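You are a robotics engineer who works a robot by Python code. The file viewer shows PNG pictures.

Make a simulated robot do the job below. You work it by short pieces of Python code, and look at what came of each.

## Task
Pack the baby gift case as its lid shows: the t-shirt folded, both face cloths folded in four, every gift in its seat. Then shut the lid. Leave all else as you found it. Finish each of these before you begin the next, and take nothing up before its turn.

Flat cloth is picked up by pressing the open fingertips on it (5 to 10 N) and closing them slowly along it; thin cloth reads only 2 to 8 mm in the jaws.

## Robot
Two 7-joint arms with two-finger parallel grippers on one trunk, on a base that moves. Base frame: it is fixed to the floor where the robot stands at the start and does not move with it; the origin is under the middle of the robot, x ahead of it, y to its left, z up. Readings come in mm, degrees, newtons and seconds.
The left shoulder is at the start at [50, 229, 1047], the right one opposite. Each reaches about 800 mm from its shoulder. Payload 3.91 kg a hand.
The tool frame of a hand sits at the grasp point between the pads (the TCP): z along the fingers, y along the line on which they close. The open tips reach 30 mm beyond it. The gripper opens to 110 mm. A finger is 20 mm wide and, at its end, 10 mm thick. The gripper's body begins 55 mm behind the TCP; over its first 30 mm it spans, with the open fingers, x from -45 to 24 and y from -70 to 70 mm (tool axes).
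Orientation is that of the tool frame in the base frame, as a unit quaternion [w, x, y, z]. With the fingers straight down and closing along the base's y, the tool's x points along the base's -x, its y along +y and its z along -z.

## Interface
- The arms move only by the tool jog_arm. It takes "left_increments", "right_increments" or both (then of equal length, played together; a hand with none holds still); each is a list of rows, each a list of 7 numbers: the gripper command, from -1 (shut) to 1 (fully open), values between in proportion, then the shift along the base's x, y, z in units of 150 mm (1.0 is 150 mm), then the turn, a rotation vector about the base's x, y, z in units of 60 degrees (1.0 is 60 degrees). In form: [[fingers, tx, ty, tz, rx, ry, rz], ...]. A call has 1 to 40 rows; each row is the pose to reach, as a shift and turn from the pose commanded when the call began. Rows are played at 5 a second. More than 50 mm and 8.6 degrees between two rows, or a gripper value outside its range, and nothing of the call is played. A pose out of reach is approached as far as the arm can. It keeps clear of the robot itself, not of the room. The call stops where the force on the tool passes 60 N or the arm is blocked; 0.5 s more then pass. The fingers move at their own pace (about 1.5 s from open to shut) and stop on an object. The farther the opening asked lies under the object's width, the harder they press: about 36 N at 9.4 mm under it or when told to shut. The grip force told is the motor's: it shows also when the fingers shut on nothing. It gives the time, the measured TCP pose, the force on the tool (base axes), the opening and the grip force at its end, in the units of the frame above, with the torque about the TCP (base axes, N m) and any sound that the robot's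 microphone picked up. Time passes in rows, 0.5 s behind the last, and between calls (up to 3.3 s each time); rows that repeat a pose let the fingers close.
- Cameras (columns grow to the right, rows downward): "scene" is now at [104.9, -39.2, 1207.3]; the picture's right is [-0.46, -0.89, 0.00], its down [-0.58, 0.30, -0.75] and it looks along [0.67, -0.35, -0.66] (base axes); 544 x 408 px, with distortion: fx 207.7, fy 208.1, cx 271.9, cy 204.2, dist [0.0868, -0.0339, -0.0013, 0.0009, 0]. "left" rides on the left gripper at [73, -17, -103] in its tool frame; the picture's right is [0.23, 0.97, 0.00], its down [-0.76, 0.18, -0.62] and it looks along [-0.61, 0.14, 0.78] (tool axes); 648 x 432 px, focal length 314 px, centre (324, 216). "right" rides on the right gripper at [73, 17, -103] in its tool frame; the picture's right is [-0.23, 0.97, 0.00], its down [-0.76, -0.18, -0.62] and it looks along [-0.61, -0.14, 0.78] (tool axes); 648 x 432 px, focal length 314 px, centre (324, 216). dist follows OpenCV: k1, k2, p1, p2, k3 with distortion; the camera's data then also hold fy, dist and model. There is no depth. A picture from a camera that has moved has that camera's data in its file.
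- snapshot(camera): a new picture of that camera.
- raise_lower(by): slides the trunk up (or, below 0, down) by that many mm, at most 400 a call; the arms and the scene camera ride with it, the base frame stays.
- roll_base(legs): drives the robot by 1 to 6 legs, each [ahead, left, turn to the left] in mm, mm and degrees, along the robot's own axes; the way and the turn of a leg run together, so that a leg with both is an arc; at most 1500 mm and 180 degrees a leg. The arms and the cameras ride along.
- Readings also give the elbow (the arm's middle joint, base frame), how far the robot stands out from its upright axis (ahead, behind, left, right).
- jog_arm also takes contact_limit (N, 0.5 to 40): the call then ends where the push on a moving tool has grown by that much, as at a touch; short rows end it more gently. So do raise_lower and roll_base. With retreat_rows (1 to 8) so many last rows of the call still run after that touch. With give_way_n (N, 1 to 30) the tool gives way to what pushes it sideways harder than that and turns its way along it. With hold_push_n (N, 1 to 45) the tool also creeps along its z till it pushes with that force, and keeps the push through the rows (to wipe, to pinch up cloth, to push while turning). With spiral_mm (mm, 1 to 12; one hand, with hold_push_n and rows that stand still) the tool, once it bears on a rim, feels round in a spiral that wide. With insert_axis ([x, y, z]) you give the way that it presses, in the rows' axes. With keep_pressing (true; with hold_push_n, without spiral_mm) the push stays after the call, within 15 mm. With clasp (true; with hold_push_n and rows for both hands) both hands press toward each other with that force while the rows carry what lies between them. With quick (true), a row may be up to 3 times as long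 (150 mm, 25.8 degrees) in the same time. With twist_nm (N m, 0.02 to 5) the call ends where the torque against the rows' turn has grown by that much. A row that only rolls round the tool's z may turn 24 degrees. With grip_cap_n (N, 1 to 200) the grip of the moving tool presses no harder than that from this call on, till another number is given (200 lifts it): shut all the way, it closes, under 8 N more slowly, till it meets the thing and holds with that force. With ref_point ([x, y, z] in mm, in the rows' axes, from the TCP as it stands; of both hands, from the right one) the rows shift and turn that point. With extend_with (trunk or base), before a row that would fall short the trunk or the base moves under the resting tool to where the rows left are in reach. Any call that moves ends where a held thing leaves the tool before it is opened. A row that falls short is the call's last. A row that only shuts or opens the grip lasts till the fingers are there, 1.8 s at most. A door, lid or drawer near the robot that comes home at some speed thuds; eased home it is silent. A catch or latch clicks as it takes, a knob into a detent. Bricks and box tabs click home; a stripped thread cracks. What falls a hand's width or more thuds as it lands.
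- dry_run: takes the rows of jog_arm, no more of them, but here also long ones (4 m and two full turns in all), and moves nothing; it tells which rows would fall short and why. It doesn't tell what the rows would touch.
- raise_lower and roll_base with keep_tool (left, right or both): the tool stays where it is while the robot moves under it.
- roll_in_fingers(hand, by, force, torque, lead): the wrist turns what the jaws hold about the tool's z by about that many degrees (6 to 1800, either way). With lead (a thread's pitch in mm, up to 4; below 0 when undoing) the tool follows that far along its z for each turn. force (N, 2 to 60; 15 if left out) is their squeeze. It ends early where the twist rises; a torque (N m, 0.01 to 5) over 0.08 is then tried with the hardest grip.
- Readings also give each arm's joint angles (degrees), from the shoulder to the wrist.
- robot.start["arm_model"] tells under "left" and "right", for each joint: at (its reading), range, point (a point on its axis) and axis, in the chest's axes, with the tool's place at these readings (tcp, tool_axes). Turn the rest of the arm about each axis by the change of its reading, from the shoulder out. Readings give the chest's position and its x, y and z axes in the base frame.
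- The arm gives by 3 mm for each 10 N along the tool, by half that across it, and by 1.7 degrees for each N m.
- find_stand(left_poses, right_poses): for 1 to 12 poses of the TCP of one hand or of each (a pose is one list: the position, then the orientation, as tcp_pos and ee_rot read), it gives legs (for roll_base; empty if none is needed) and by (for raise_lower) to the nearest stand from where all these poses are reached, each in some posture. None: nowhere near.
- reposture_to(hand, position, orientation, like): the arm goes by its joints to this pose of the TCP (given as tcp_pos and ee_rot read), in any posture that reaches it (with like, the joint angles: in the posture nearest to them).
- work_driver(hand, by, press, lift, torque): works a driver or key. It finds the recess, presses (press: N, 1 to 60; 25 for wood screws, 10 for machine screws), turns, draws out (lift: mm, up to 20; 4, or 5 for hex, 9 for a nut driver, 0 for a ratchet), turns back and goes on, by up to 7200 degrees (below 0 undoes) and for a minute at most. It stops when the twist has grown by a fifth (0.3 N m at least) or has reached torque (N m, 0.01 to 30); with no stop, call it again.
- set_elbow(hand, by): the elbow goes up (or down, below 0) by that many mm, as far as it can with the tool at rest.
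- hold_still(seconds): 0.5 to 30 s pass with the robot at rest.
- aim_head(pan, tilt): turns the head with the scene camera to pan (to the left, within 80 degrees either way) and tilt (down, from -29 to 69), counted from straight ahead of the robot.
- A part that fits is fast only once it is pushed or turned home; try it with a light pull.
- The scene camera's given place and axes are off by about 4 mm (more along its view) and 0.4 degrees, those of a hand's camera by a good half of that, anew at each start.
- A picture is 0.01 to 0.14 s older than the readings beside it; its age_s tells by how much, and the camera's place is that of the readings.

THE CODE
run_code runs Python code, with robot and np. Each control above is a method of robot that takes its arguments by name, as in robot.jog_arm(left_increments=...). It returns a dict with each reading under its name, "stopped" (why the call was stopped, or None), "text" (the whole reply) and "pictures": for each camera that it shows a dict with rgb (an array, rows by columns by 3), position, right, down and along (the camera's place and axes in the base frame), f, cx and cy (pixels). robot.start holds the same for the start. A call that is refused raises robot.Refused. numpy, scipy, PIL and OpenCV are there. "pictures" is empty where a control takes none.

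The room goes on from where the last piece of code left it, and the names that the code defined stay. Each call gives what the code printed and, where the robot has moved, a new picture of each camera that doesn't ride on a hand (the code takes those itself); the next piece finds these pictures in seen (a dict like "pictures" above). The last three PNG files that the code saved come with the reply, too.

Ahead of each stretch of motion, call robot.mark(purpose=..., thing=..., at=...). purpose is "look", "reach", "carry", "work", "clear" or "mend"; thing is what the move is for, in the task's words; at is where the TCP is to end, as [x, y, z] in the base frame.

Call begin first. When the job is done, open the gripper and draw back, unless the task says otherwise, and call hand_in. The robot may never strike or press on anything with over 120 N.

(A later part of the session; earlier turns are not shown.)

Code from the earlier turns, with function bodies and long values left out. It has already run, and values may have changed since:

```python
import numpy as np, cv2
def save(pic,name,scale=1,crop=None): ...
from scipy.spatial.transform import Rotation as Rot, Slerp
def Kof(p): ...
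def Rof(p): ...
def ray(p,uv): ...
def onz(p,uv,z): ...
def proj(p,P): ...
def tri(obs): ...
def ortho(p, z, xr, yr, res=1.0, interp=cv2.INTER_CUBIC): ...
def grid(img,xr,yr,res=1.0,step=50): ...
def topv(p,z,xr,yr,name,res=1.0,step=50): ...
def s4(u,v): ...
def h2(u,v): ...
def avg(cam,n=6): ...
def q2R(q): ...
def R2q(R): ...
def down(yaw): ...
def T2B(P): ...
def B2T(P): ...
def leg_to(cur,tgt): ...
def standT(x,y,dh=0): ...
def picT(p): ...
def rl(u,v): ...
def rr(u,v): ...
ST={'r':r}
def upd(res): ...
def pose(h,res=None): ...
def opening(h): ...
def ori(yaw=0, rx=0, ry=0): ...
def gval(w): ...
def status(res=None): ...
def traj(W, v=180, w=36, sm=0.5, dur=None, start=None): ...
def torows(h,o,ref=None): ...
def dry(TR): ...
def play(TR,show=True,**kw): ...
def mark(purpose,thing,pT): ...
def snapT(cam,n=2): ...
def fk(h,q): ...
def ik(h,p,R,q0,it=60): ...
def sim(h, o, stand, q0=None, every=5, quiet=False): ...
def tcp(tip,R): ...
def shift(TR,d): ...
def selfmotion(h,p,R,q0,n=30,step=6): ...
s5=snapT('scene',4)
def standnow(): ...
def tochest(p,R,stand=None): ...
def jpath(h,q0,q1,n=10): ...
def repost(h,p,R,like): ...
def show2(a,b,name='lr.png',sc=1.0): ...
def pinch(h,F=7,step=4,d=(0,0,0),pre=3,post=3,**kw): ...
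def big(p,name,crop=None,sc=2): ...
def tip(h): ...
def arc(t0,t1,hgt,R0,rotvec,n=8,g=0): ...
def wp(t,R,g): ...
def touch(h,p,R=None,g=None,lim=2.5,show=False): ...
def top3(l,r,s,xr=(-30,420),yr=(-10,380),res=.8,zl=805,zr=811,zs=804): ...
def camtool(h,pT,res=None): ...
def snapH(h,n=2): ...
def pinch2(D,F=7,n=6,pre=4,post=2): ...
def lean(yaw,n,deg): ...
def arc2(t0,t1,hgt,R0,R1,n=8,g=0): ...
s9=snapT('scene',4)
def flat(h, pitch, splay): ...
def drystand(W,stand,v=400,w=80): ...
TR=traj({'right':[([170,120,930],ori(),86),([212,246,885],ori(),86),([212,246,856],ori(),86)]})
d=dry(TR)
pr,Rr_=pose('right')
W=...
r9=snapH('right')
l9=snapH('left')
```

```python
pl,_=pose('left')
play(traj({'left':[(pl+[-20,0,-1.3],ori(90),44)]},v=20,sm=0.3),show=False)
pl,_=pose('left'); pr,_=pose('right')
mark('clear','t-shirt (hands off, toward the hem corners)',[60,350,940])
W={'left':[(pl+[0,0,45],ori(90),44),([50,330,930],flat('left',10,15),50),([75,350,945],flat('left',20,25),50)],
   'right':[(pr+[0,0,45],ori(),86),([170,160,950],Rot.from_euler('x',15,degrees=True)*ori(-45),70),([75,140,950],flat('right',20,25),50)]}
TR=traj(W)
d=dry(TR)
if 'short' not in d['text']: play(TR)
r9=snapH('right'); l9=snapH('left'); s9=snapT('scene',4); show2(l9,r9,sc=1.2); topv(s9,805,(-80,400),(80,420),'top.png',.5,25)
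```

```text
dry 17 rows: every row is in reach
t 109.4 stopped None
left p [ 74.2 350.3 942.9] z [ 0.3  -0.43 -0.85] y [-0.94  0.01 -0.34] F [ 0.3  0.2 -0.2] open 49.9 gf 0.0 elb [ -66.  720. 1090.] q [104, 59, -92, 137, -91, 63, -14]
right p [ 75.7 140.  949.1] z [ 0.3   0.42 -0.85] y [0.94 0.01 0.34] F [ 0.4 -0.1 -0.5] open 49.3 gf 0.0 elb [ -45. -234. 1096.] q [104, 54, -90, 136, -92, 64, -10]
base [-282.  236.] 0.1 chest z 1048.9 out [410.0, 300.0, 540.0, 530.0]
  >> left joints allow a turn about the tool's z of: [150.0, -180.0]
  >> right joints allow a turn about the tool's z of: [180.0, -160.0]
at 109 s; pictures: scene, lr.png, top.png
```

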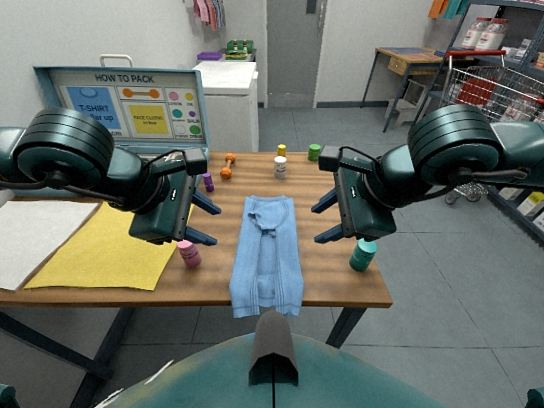

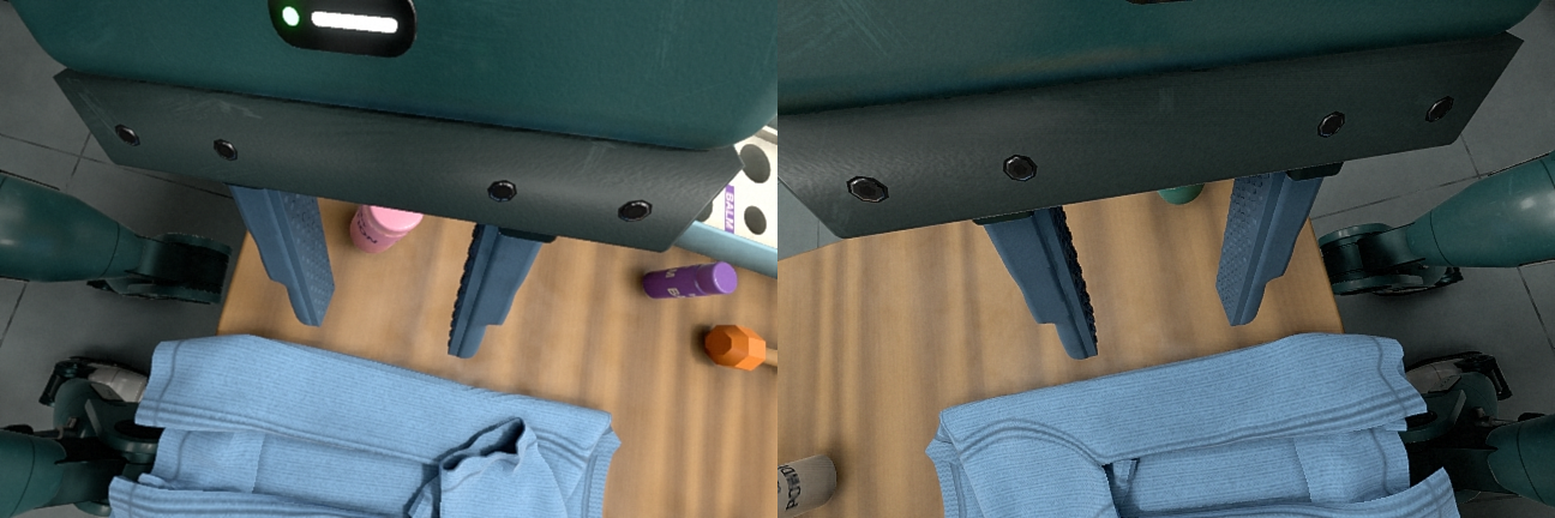

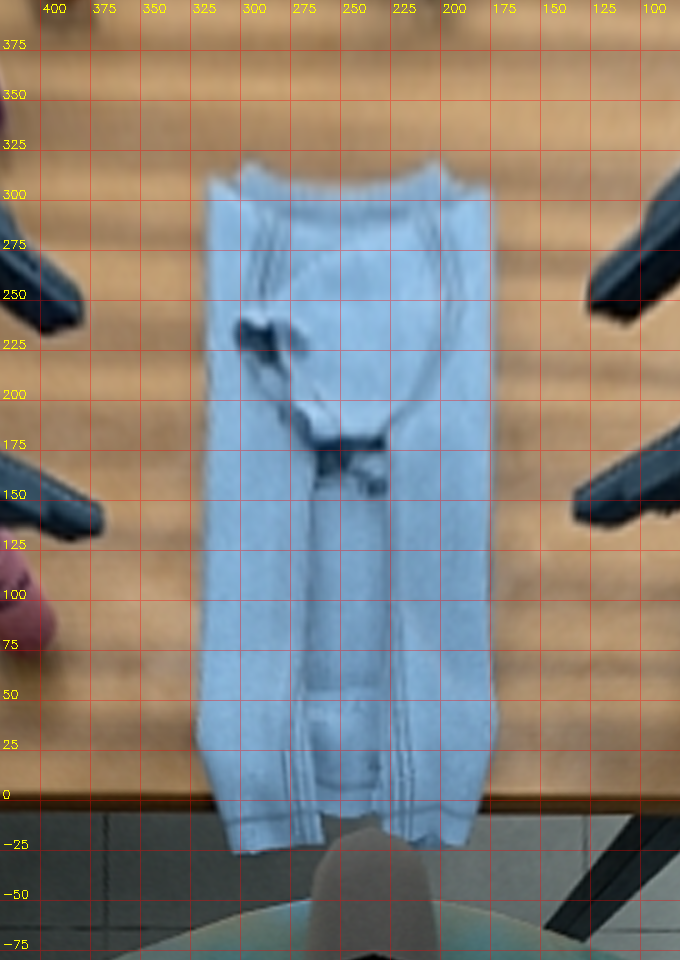

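```python
def rot12(u,v,right=False,sc=1.2):
    if right: u=u-648*sc
    return (647-((u+.5)/sc-.5),431-((v+.5)/sc-.5))
print(tri([(l9,rot12(157,344)),(s9,proj(s9,[-26,302,805]))]))
print(tri([(r9,rot12(1400,343,True)),(s9,proj(s9,[-22,187,805]))]))
mark('reach','t-shirt (both hem corners)',[-35,290,830])
upd(robot.roll_base(legs=[leg_to(ST['r']['robot x, y, heading'],standT(-402,243))])); status()
def dvec(R): return R.apply([0,0,1])
RL,RR=flat('left',55,30),flat('right',55,30)
tL=np.array([-4,284,805.]); tR=np.array([-9,203,811.])
TR=traj({'left':[wp(tL-dvec(RL)*45,RL,64)],'right':[wp(tR-dvec(RR)*45,RR,64)]})
T2=traj({'left':[wp(tL-dvec(RL)*45,RL,64),wp(tL,RL,64)],'right':[wp(tR-dvec(RR)*45,RR,64),wp(tR,RR,64)]})
d=dry(T2)
if 'short' not in d['text']: play(TR)
r9=snapH('right'); l9=snapH('left'); s9=snapT('scene',4); show2(l9,r9,sc=1.2)
```

```text
(array([-27.66849545, 300.37665624, 810.38364783]), [array([0.1, 1.1]), array([ 0.4, -0.2])])
(array([-26.55110916, 189.37392425, 817.86961037]), [array([-0. ,  1.3]), array([-0.5, -0.2])])
t 110.8 stopped None
left p [-45.2 357.3 942.9] z [ 0.3  -0.43 -0.85] y [-0.94  0.01 -0.34] F [ 0.2  0.2 -0.2] open 49.9 gf 0.1 elb [-185.  727. 1090.] q [104, 59, -92, 137, -91, 63, -14]
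right p [-43.9 146.7 949.1] z [ 0.31  0.42 -0.85] y [0.94 0.01 0.34] F [ 0.2 -0.4 -0.5] open 49.3 gf 0.2 elb [-166. -227. 1096.] q [104, 54, -90, 136, -92, 64, -10]
base [-407.  245.] -0.1 chest z 1048.8 out [410.0, 300.0, 540.0, 530.0]
dry 9 rows: left hand would fall short: row 3, 4, 5, 6, 7, 8, 9 (row 3: joint 4 at its end (1 is at the shoulder); short by 4.0 mm and 1.0 degrees; another posture of the arm reaches the last pose; with extend_with the robot looks for a place from which the rows are in reach)
right hand would fall short: row 4, 5, 6, 7, 8, 9 (row 4: joint 4 at its end (1 is at the shoulder); short by 21.0 mm and 7.0 degrees; another posture of the arm reaches the last pose; with extend_with the robot looks for a place from which the rows are in reach)
at 111 s; pictures: scene, lr.png
```

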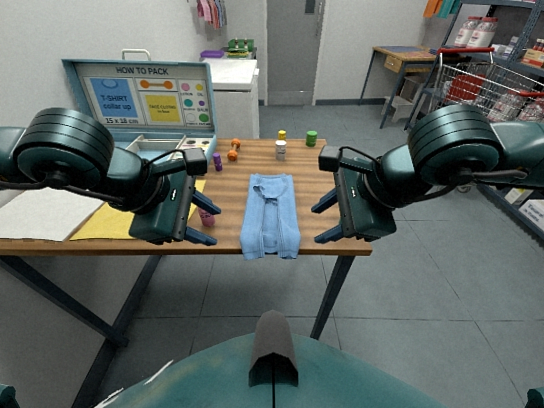

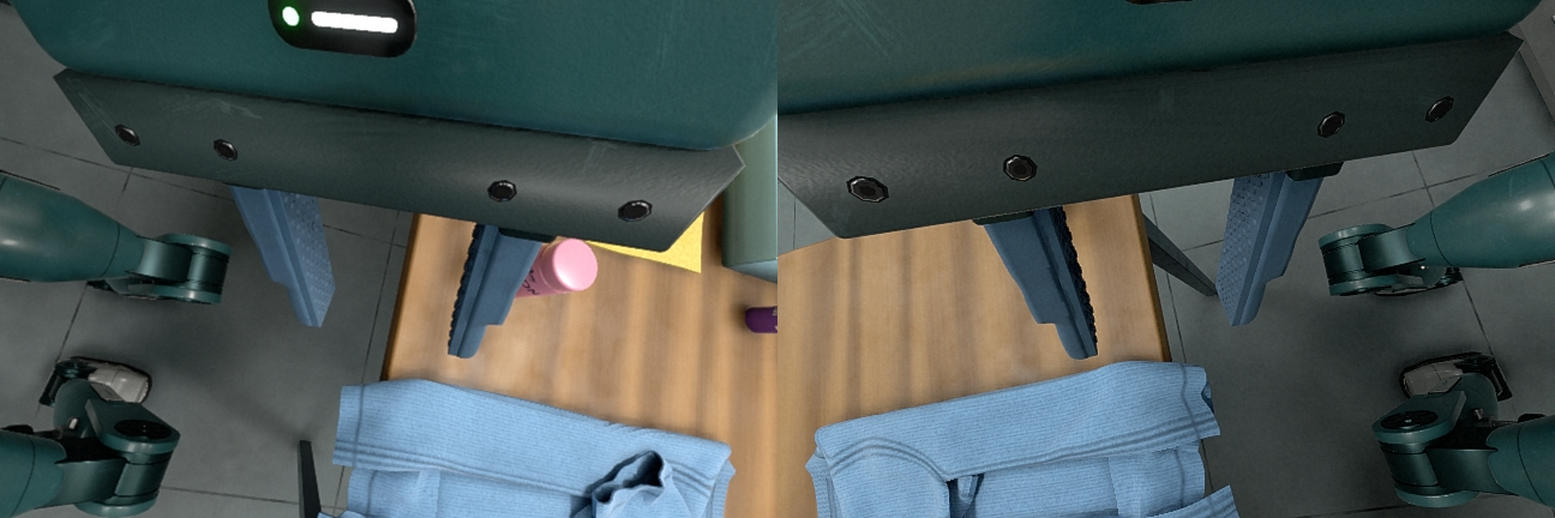

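```python
def shiftpic(p,d):
    q=dict(p); q['position']=p['position']+np.array(d); return q
lold=shiftpic(l9,[119.4,-7,0]); rold=shiftpic(r9,[119.6,-6.7,0])
print('L outer',tri([(lold,rot12(157,344)),(l9,rot12(341,387))]))
print('L inner',tri([(lold,rot12(136,424)),(l9,rot12(333,462))]))
print('R outer',tri([(rold,rot12(1400,343,True)),(r9,rot12(1203,368,True))]))
print('R inner',tri([(rold,rot12(1427,412,True)),(r9,rot12(1221,434,True))]))
print('edge L',onz(l9,[rot12(390,360),rot12(415,230)],800.5),'edge R',onz(r9,[rot12(1160,340,True),rot12(1135,215,True)],806))
RL,RR=flat('left',52,28),flat('right',52,28)
Wa={'left':[wp(tL+[-22,45,50],RL,64),wp(tL+[-16,38,8],RL,64)],'right':[wp(tR+[-22,-45,50],RR,64),wp(tR+[-16,-38,8],RR,64)]}
T2=traj({'left':Wa['left']+[wp(tL,RL,64)],'right':Wa['right']+[wp(tR,RR,64)]})
d=dry(T2)
```

```text
L outer (array([-30.44630033, 299.21437321, 799.89538327]), [array([-0.4,  0.8]), array([ 0.2, -0.8])])
L inner (array([-25.91580108, 253.74483469, 805.6361414 ]), [array([-0.5,  1.1]), array([ 0.2, -1. ])])
R outer (array([-28.7484998 , 190.55341404, 809.86505555]), [array([0.1, 0.5]), array([-0.1, -0.4])])
R inner (array([-30.95612997, 231.49137743, 808.97799978]), [array([-0.4, -1. ]), array([0.1, 0.9])])
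edge L [[-2.17401263e-01  3.23789400e+02  8.00500000e+02]
 [-4.83988455e-01  4.22386391e+02  8.00500000e+02]] edge R [[ -2.55172317 166.58120991 806.        ]
 [ -2.24187455  72.34558891 806.        ]]
dry 10 rows: left hand would fall short: row 4, 5, 6, 7, 8, 9, 10 (row 4: joint 4 at its end (1 is at the shoulder); short by 15.0 mm and 7.0 degrees; another posture of the arm reaches the last pose; with extend_with the robot looks for a place from which the rows are in reach)
right hand would fall short: row 4, 5, 6, 7, 8, 9, 10 (row 4: joint 4 at its end (1 is at the shoulder); short by 13.0 mm and 6.0 degrees; another posture of the arm reaches the last pose; with extend_with the robot looks for a place from which the rows are in reach)
at 111 s; pictures: scene
```

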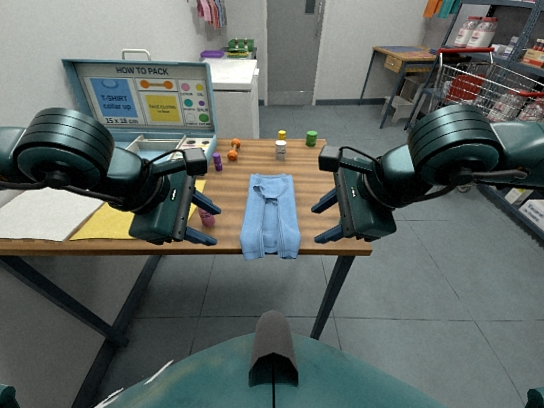

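```python
tL=np.array([-6,283,803.]); tR=np.array([-8,207,809.])
def mk(pitch,splay,side):
    W={}
    for h,t,s in (('left',tL,1),('right',tR,-1)):
        W[h]=[wp(t+[-12,s*(side+8),55],flat(h,25,splay),64),wp(t+[-10,s*side,10],flat(h,pitch-8,splay),64),wp(t+[-3,s*side*.5,0],flat(h,pitch,splay),64),wp(t,flat(h,pitch,splay),64)]
    return W
for pitch,splay,side in [(52,28,36),(50,25,36),(48,25,34)]:
    print(pitch,splay,side); drystand(mk(pitch,splay,side),(-407,245,1049),v=180,w=36)
print('trunk+40'); drystand(mk(55,28,36),(-407,245,1089),v=180,w=36)
```

```text
52 28 36
dry 7 rows: left hand would fall short: row 6, 7 (row 6: joint 4, 5 at its end (1 is at the shoulder); short by 7.0 mm and 2.0 degrees; another posture of the arm reaches the last pose; with extend_with the robot looks for a place from which the rows are in reach)
right hand would fall short: row 6, 7 (row 6: joint 4, 5 at its end (1 is at the shoulder); short by 7.0 mm and 2.0 degrees; another posture of the arm reaches the last pose; with extend_with the robot looks for a place from which the rows are in reach)
50 25 36
dry 7 rows: left hand would fall short: row 6, 7 (row 6: joint 4, 5 at its end (1 is at the shoulder); short by 5.0 mm and 2.0 degrees; another posture of the arm reaches the last pose; with extend_with the robot looks for a place from which the rows are in reach)
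right hand would fall short: row 6, 7 (row 6: joint 4, 5 at its end (1 is at the shoulder); short by 5.0 mm and 2.0 degrees; another posture of the arm reaches the last pose; with extend_with the robot looks for a place from which the rows are in reach)
48 25 34
dry 6 rows: left hand would fall short: row 6 (row 6: joint 5 at its end (1 is at the shoulder); short by 18.0 mm and 2.0 degrees; another posture of the arm reaches the last pose; with extend_with the robot looks for a place from which the rows are in reach)
right hand would fall short: row 6 (row 6: joint 5 at its end (1 is at the shoulder); short by 8.0 mm and 1.0 degrees; another posture of the arm reaches the last pose; with extend_with the robot looks for a place from which the rows are in reach)
trunk+40
dry 8 rows: left hand would fall short: row 7, 8 (row 7: joint 5 at its end (1 is at the shoulder); short by 7.0 mm and 3.0 degrees; another posture of the arm reaches the last pose; with extend_with the robot looks for a place from which the rows are in reach)
right hand would fall short: row 7, 8 (row 7: joint 5 at its end (1 is at the shoulder); short by 8.0 mm and 3.0 degrees; another posture of the arm reaches the last pose; with extend_with the robot looks for a place from which the rows are in reach)
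at 111 s; pictures: scene
```

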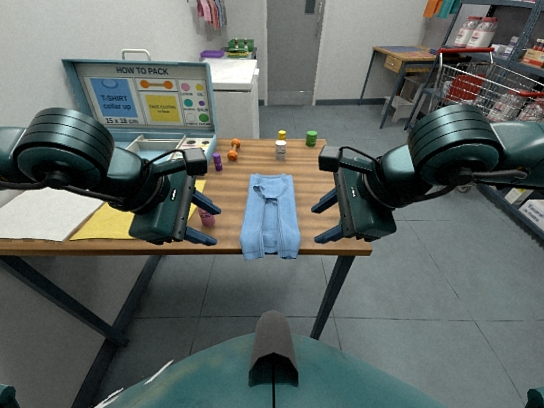

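```python
for st_ in [(-407,245,0,1049),(-440,245,0,1049)]:
    print(st_)
    W=mk(52,28,36); TR=traj(W); q=sim('left',TR['left'],st_,every=1)
    p,R=tochest(*TR['left'][-1][:2],st_)
    for q_,e in selfmotion('left',p,R,q,30,10): print(q_.round().astype(int).tolist(),(e+[st_[0],st_[1],st_[3]]).round())
```

```text
(-407, 245, 0, 1049)
left 0 [-43. 355. 936.] q [103, 58, -92, 137, -94, 62, -13] err 0.3 0.1 elb [-182.  727. 1088.] wr [-103.  437. 1096.]
left 1 [-39. 351. 918.] q [100, 58, -94, 137, -100, 59, -11] err 0.0 0.0 elb [-178.  726. 1079.] wr [-102.  435. 1076.]
left 2 [-34. 344. 893.] q [96, 57, -97, 138, -111, 55, -8] err 0.0 0.0 elb [-173.  724. 1066.] wr [-107.  432. 1045.]
left 3 [-32. 339. 869.] q [91, 57, -100, 140, -126, 53, -3] err 0.1 0.0 elb [-170.  722. 1049.] wr [-117.  428. 1013.]
left 4 [-32. 335. 850.] q [85, 56, -102, 142, -143, 54, 3] err 0.2 0.0 elb [-168.  720. 1029.] wr [-134.  425.  984.]
left 5 [-32. 328. 835.] q [77, 54, -101, 142, -159, 57, 6] err 0.0 0.0 elb [-166.  714.  999.] wr [-149.  417.  955.]
left 6 [-30. 315. 824.] q [11, 33, -38, 141, -163, 72, -44] err 0.7 0.6 elb [-291.  630.  789.] wr [-156.  405.  935.]
left 7 [-28. 303. 820.] q [0, 20, -28, 140, -163, 74, -61] err 10.7 3.9 elb [-304.  627.  784.] wr [-156.  404.  921.]
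left 8 [-27. 297. 819.] q [0, 19, -29, 139, -163, 73, -61] err 13.7 4.9 elb [-303.  624.  782.] wr [-154.  401.  919.]
(-440, 245, 0, 1049)
left 0 [-43. 355. 936.] q [102, 56, -93, 130, -92, 61, -18] err 0.0 0.0 elb [-204.  720. 1087.] wr [-103.  437. 1096.]
left 1 [-39. 351. 918.] q [99, 56, -94, 131, -98, 58, -17] err 0.0 0.0 elb [-201.  719. 1078.] wr [-102.  435. 1076.]
left 2 [-34. 344. 893.] q [96, 55, -97, 132, -108, 54, -13] err 0.0 0.0 elb [-198.  717. 1065.] wr [-106.  432. 1045.]
left 3 [-32. 339. 869.] q [91, 55, -100, 133, -122, 51, -8] err 0.0 0.0 elb [-195.  716. 1050.] wr [-117.  428. 1013.]
left 4 [-32. 335. 850.] q [86, 55, -101, 135, -139, 50, -2] err 0.1 0.0 elb [-195.  715. 1031.] wr [-134.  425.  984.]
left 5 [-32. 328. 835.] q [79, 53, -101, 136, -155, 52, 3] err 0.1 0.0 elb [-193.  710. 1007.] wr [-149.  417.  955.]
left 6 [-30. 315. 824.] q [57, 50, -83, 135, -163, 58, -7] err 0.1 0.1 elb [-210.  700.  936.] wr [-157.  404.  935.]
left 7 [-28. 303. 820.] q [15, 30, -39, 134, -163, 68, -47] err 1.4 1.2 elb [-306.  616.  786.] wr [-158.  394.  925.]
left 8 [-27. 297. 819.] q [16, 30, -41, 133, -163, 68, -46] err 2.6 2.1 elb [-300.  615.  788.] wr [-156.  389.  924.]
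at 111 s; pictures: none, as the robot has not moved
```

```python
for X in (-407,-440,-470):
  for z in (1049,990,940):
    o=[]
    for pitch in (44,52):
        TR=traj(mk(pitch,26,36)); st_=(X,245,0,z)
        q=np.array(ST['r']['left_joint angles']); m4=0;m5=0
        for p,R,g in TR['left']:
            q,ep,er,pts=ik('left',*tochest(p,R,st_),q); m4=max(m4,q[3]); m5=min(m5,q[4])
        o.append((pitch,round(m4),round(m5),round(ep,1),(pts[3]+[X,245,z]).round().tolist()))
    print(X,z,o)
```

```text
-407 1049 [(44, 140, -161, np.float64(0.1), [-131.0, 677.0, 985.0]), (52, 143, -163, np.float64(22.6), [-253.0, 667.0, 830.0])]
-407 990 [(44, 143, -148, np.float64(0.0), [-122.0, 677.0, 984.0]), (52, 143, -162, np.float64(7.0), [-122.0, 675.0, 961.0])]
-407 940 [(44, 143, -135, np.float64(0.1), [-126.0, 678.0, 975.0]), (52, 143, -148, np.float64(18.6), [-121.0, 674.0, 968.0])]
-440 1049 [(44, 134, -157, np.float64(0.1), [-160.0, 675.0, 996.0]), (52, 137, -163, np.float64(4.5), [-259.0, 647.0, 827.0])]
-440 990 [(44, 136, -145, np.float64(0.1), [-155.0, 677.0, 985.0]), (52, 140, -159, np.float64(0.2), [-157.0, 678.0, 962.0])]
-440 940 [(44, 137, -133, np.float64(0.1), [-158.0, 679.0, 972.0]), (52, 141, -147, np.float64(0.2), [-157.0, 678.0, 957.0])]
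-470 1049 [(44, 128, -154, np.float64(0.1), [-186.0, 672.0, 1001.0]), (52, 131, -163, np.float64(1.5), [-273.0, 644.0, 835.0])]
-470 990 [(44, 130, -142, np.float64(0.1), [-183.0, 675.0, 986.0]), (52, 134, -156, np.float64(0.1), [-186.0, 676.0, 966.0])]
-470 940 [(44, 131, -131, np.float64(0.1), [-186.0, 676.0, 970.0]), (52, 135, -145, np.float64(0.1), [-186.0, 678.0, 955.0])]
at 111 s; pictures: none, as the robot has not moved
```

```python
def lowf(h,L,pitch,splay,w):
    R=flat(h,pitch,splay); c=np.array([np.cos(np.radians(pitch)),0,np.sin(np.radians(pitch))])
    return wp(np.array(L,float)+c*w/2,R,w)
EL={'left':(0,800.5,283,1),'right':(-2.5,806.5,207,-1)}
Wa={};Wb={}
for h,(xe,ze,y,s) in EL.items():
    Wa[h]=[lowf(h,[xe-16,y+s*46,ze+30],30,27,76),lowf(h,[xe-11,y+s*38,ze-30],42,27,76),lowf(h,[xe-9,y,ze-31],44,27,76)]
    Wb[h]=[lowf(h,[xe-8,y,ze-8],44,27,44),lowf(h,[xe-8,y,ze+1],44,27,18),lowf(h,[xe-8,y,ze+3],44,27,0)]
TRa=traj(Wa,v=[150,120,60],sm=0.4)
d=dry(traj({h:Wa[h]+Wb[h] for h in Wa},v=100))
if 'short' not in d['text']:
    play(TRa)
    r9=snapH('right'); l9=snapH('left'); s9=snapT('scene',4); show2(l9,r9,sc=1.2)
```

```text
dry 17 rows: every row is in reach
t 113.5 stopped None
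left p [-8.000e-01  2.965e+02  8.153e+02] z [ 0.62 -0.45 -0.64] y [-0.72  0.   -0.69] F [ 0.8  0.4 -0.4] open 76.6 gf 0.0 elb [-134.  679.  985.] q [75, 46, -100, 134, -160, 58, 7]
right p [ -3.1 193.7 820.6] z [ 0.62  0.46 -0.64] y [0.72 0.   0.69] F [ 0.7 -0.5 -0.7] open 76.6 gf 0.1 elb [-132. -191.  985.] q [75, 45, -100, 134, -159, 59, 7]
base [-408.  241.] -0.2 chest z 1047.9 out [460.0, 300.0, 500.0, 500.0]
  >> left joints allow a turn about the tool's z of: [200.0, -230.0]
  >> right joints allow a turn about the tool's z of: [230.0, -200.0]
at 113 s; pictures: scene, lr.png
```

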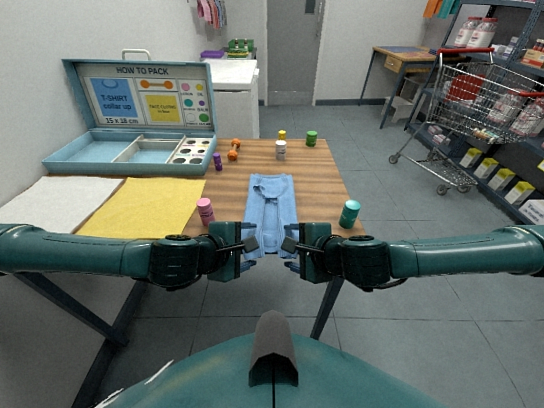

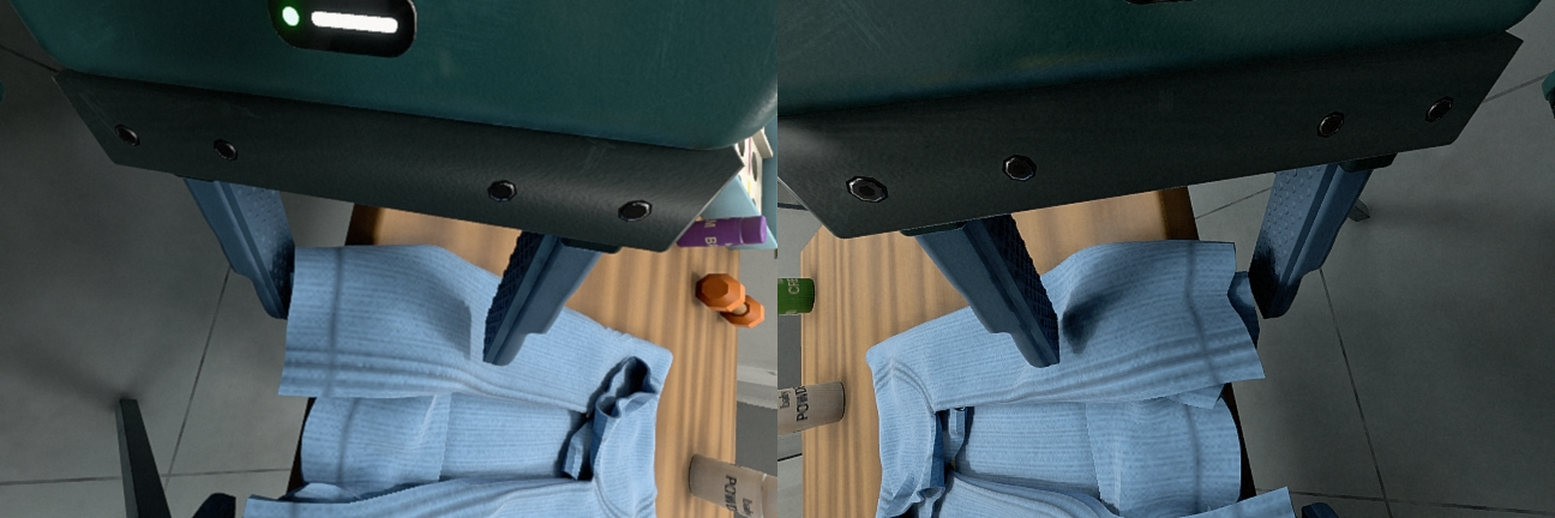

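```python
mark('work','t-shirt (grip both hem corners)',Wb['left'][-1][0])
TR=traj(Wb,v=35,sm=0.3)
for h in TR: TR[h]+= [TR[h][-1]]*2
play(TR)
r9=snapH('right'); l9=snapH('left'); s9=snapT('scene',4); show2(l9,r9,sc=1.2)
```

```text
t 115.7 stopped None
left p [-25.5 296.8 825.8] z [ 0.63 -0.46 -0.63] y [-0.71 -0.   -0.71] F [2.6 0.2 5.9] open 4.0 gf 35.8 elb [-137.  682.  982.] q [74, 46, -100, 139, -162, 63, 8]
right p [-30.6 193.5 829.2] z [ 0.62  0.45 -0.64] y [ 0.72 -0.    0.7 ] F [-0.9 -0.   1.3] open 4.0 gf 36.2 elb [-132. -191.  986.] q [75, 45, -101, 139, -161, 64, 10]
base [-408.  241.] -0.2 chest z 1048.8 out [410.0, 300.0, 500.0, 500.0]
  >> left joints allow a turn about the tool's z of: [190.0, -230.0]
  >> right joints allow a turn about the tool's z of: [220.0, -200.0]
at 116 s; pictures: scene, lr.png
```

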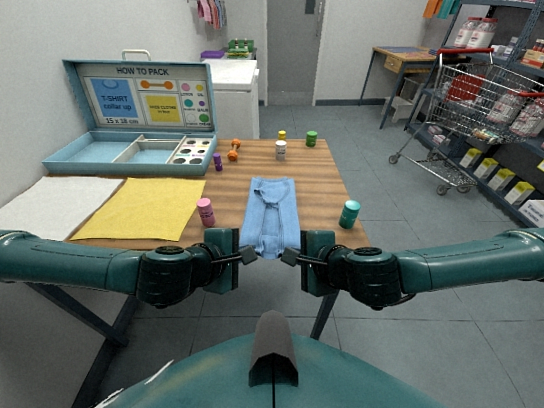

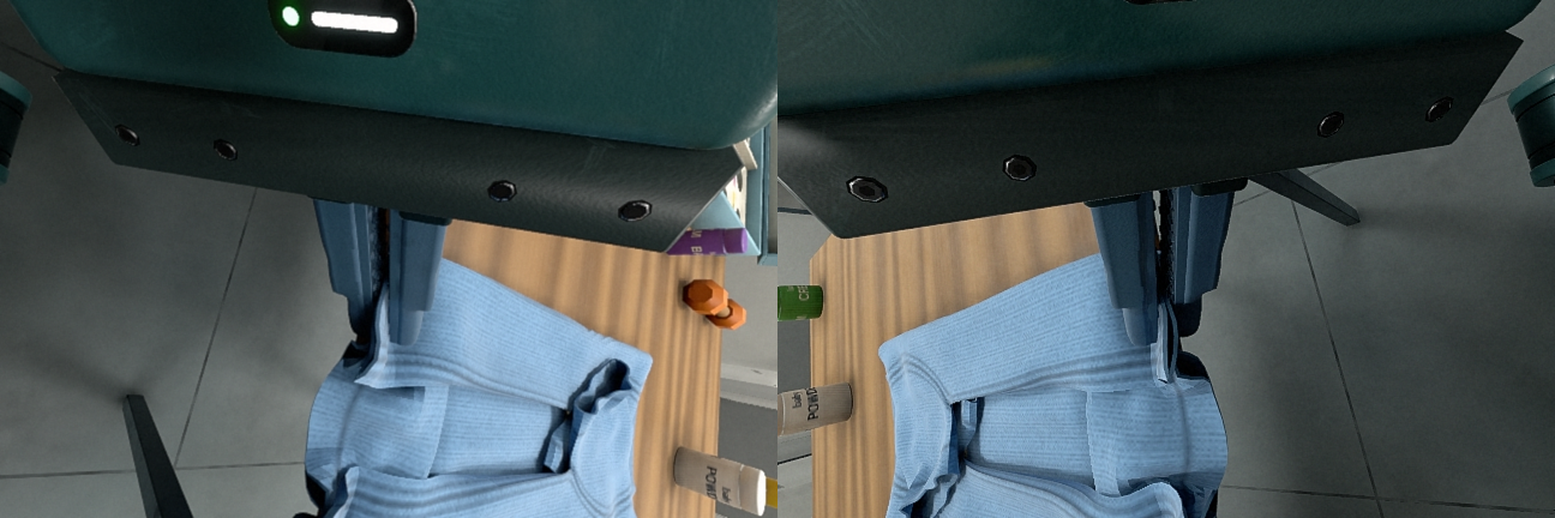

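```python
ZF={'left':800.5,'right':807}; XF={'left':0,'right':-2}; YC={'left':244,'right':247}
def hp(h,x,hw,z,pitch,splay=25,g=0):
    s=1 if h=='left' else -1
    return wp([x+XF[h],YC[h]+s*hw,ZF[h]+z],flat(h,pitch,splay),g)
W={h:[hp(h,-8,42,30,38,27),hp(h,-12,52,100,24),hp(h,-22,53,168,10),hp(h,40,53,150,0),hp(h,110,53,105,-6),hp(h,160,53,58,-10)] for h in ('left','right')}
TR=traj(W,v=120)
d=dry(traj({h:W[h]+[hp(h,190,53,25,-12)] for h in W},v=120))
mark('work','t-shirt (fold in half)',W['left'][-1][0])
if 'short' not in d['text']:
    play(TR)
    r9=snapH('right'); l9=snapH('left'); s9=snapT('scene',4); show2(l9,r9,sc=1.2); save(s9,'s.png',6,(190,150,350,290))
```

```text
dry 21 rows: every row is in reach
t 120.5 stopped None
left p [163.6 309.5 881.8] z [-0.17 -0.42 -0.89] y [-0.98  0.01  0.19] F [-0.2 -1.2  0. ] open 4.0 gf 36.0 elb [ -57.  552. 1041.] q [88, 19, -86, 55, -67, 85, -52]
right p [164.9 181.2 891.3] z [-0.16  0.42 -0.89] y [ 0.98  0.   -0.17] F [ 0.4  0.8 -0.2] open 4.0 gf 35.6 elb [ -56.  -63. 1044.] q [89, 18, -84, 55, -68, 86, -51]
base [-408.  241.] -0.2 chest z 1048.0 out [660.0, 300.0, 380.0, 370.0]
  >> left joints allow a turn about the tool's z of: [120.0, -240.0]
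  >> right joints allow a turn about the tool's z of: [230.0, -120.0]
at 121 s; pictures: scene, lr.png, s.png
```

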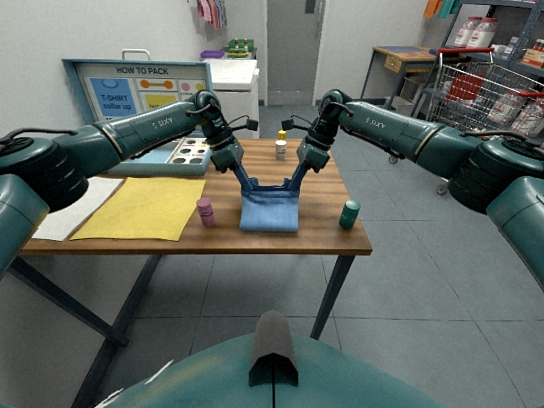

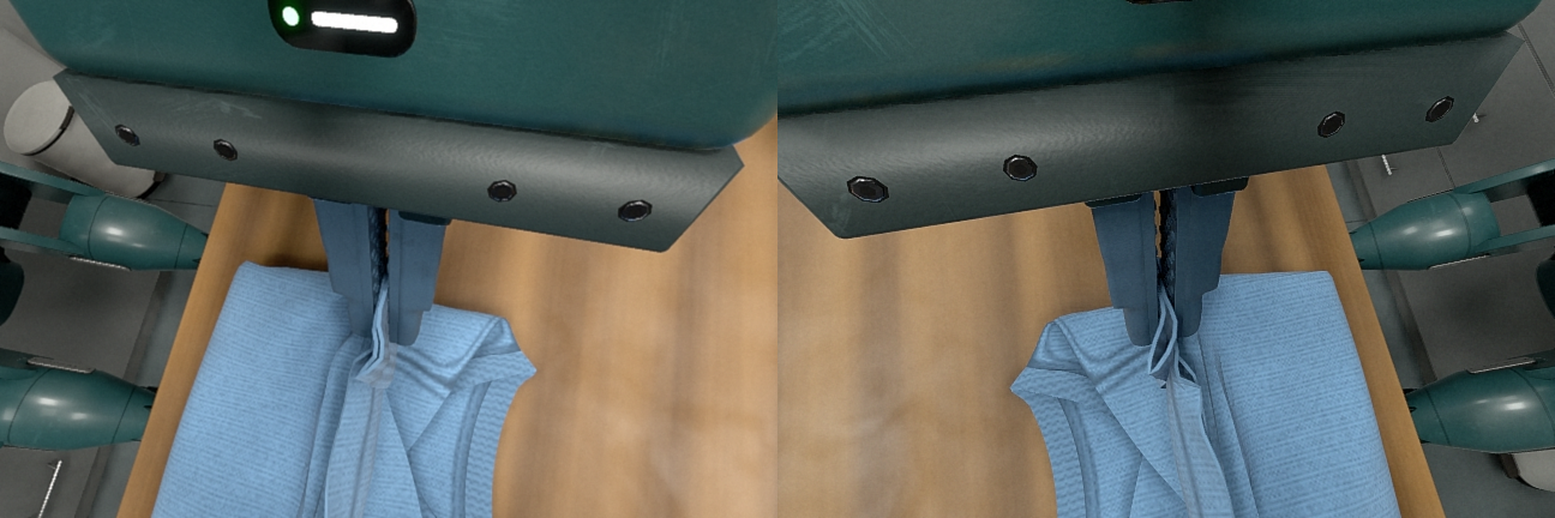

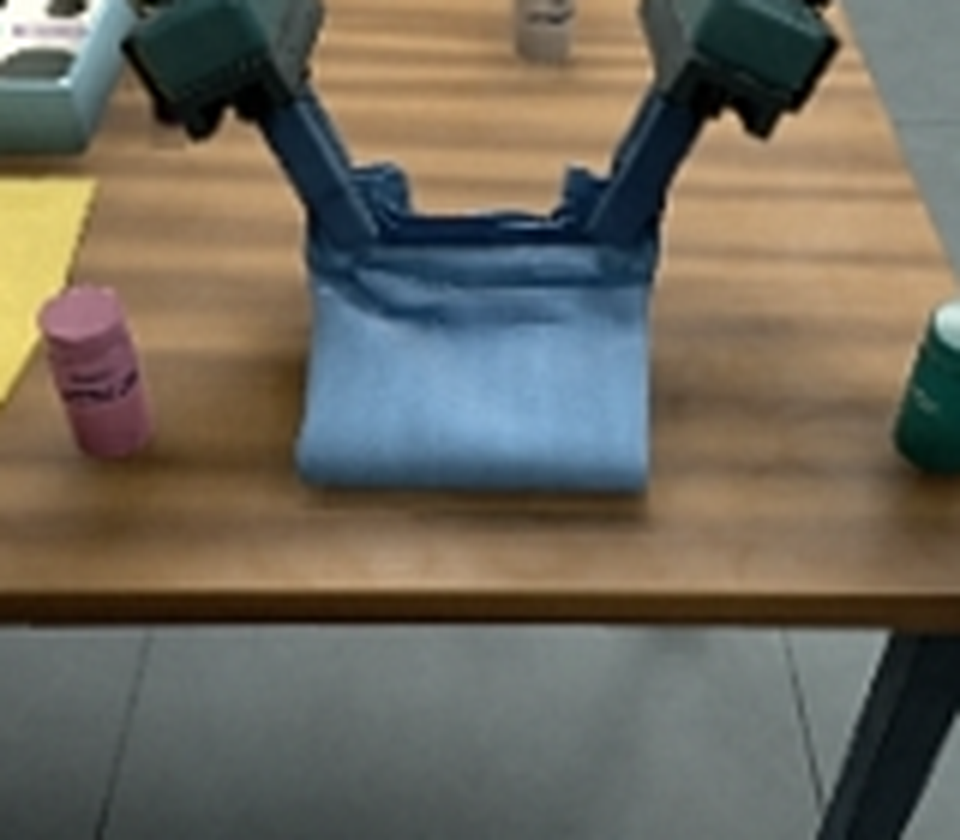

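```python
top3(l9,r9,s9,(0,300),(130,370),.5,804,810.5,806)
print(tip('left'),tip('right'))
```

```text
[158.47476095 296.78861551 855.09512874] [160.11447748 193.71012276 864.453818  ]
at 121 s; pictures: top.png
```

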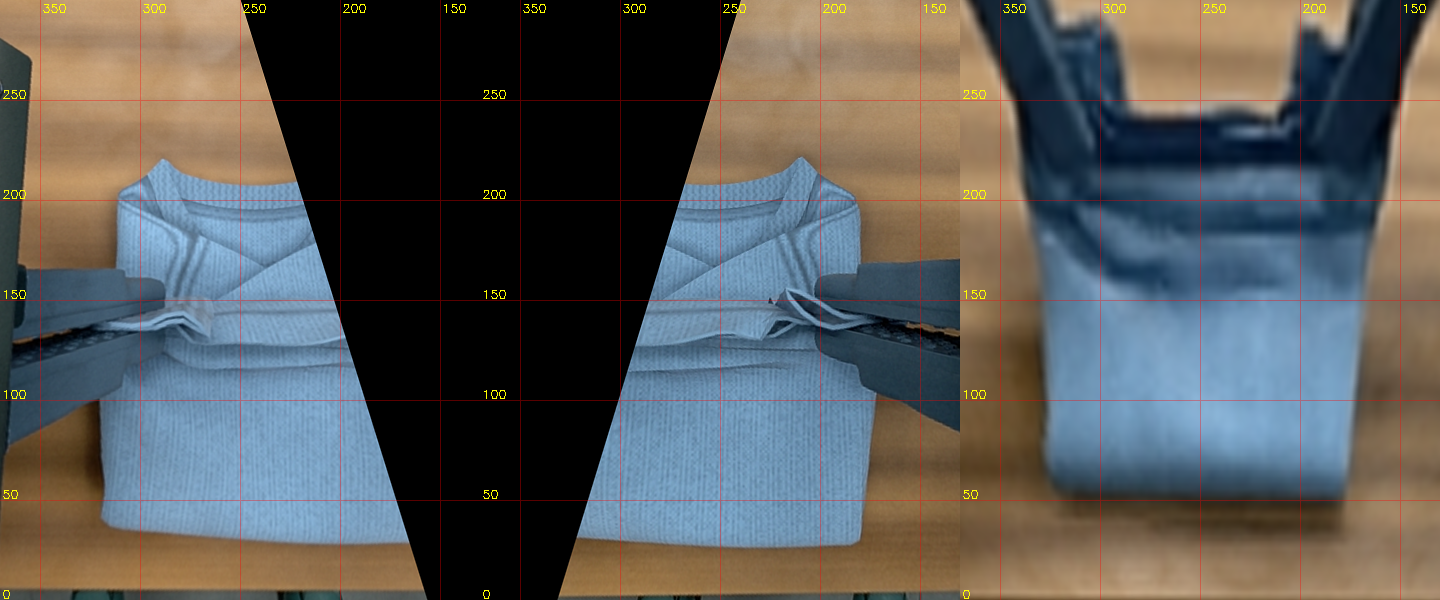

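```python
W={h:[hp(h,174,53,30,-13),hp(h,178,53,22,-14),hp(h,184,53,23,-12,g=14),hp(h,206,54,22,-4,g=24),hp(h,214,56,26,0,g=26),hp(h,190,90,100,8,g=30)] for h in ('left','right')}
TR=traj(W,v=[70,50,30,55,60,150],sm=0.3)
d=dry(TR)
if 'short' not in d['text']:
    play(TR)
    r9=snapH('right'); l9=snapH('left'); s9=snapT('scene',4); show2(l9,r9,sc=1.2); top3(l9,r9,s9,(0,300),(130,370),.5,810,816.5,810)
```

```text
dry 11 rows: every row is in reach
t 125.8 stopped None
left p [185.9 346.6 927.4] z [ 0.12 -0.42 -0.9 ] y [-0.99 -0.   -0.13] F [-0.3  0.4 -0.4] open 28.2 gf 0.1 elb [ -77.  606. 1068.] q [94, 30, -87, 70, -74, 74, -52]
right p [183.5 143.5 934. ] z [ 0.13  0.42 -0.9 ] y [ 0.99 -0.    0.14] F [ 0.3 -0.2 -0.5] open 28.2 gf 0.2 elb [ -77. -119. 1069.] q [94, 29, -86, 70, -75, 74, -51]
base [-408.  241.] -0.2 chest z 1048.4 out [640.0, 300.0, 430.0, 430.0]
  >> left joints allow a turn about the tool's z of: [120.0, -230.0]
  >> right joints allow a turn about the tool's z of: [230.0, -120.0]
at 126 s; pictures: scene, lr.png, top.png
```

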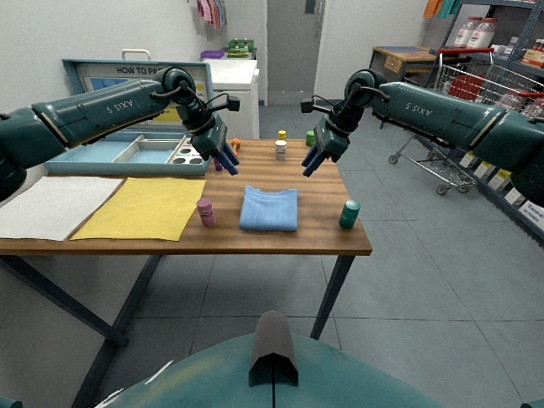

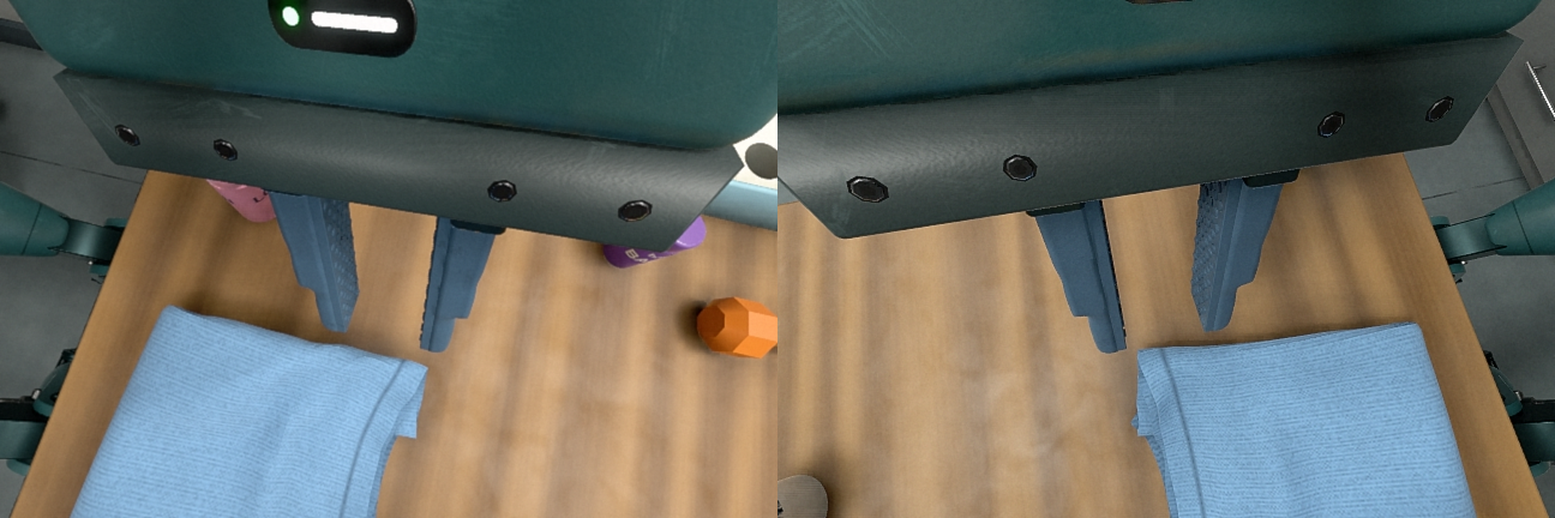

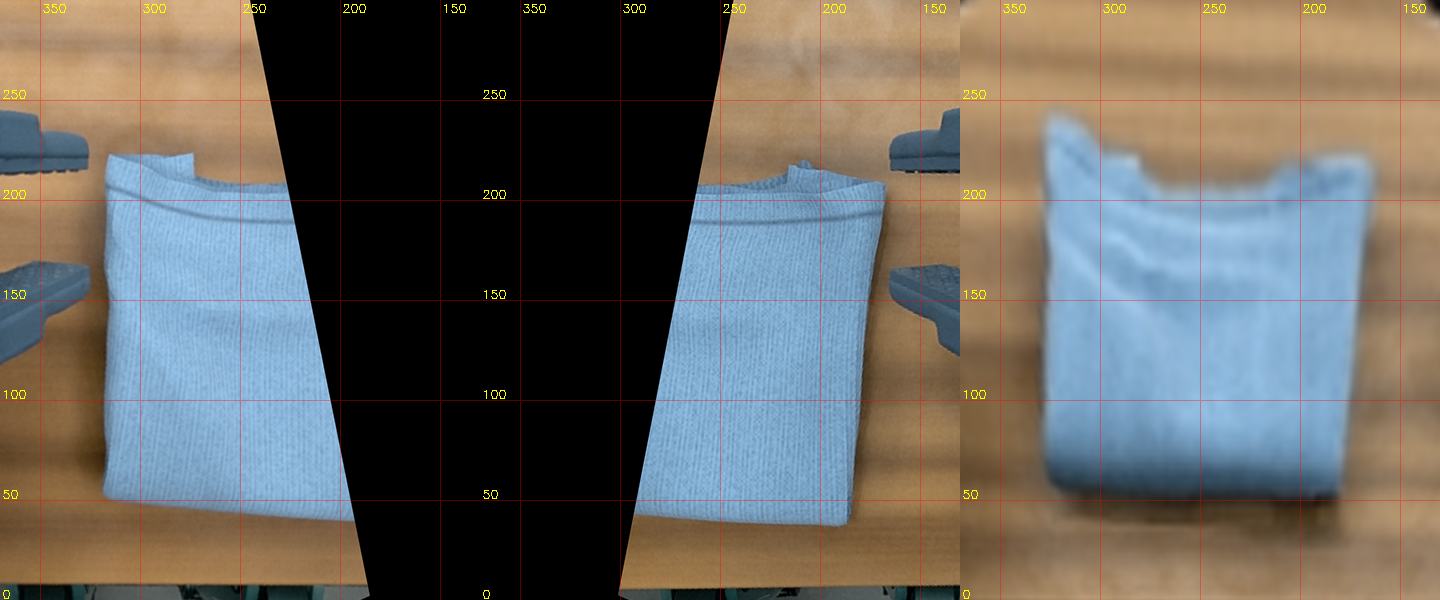

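```python
s9=snapT('scene',10)
save(s9,'s.png',7,(30,35,240,190))
save(s5,'s2.png',7,(0,45,220,205))
```

```text
at 126 s; pictures: s.png, s2.png
```

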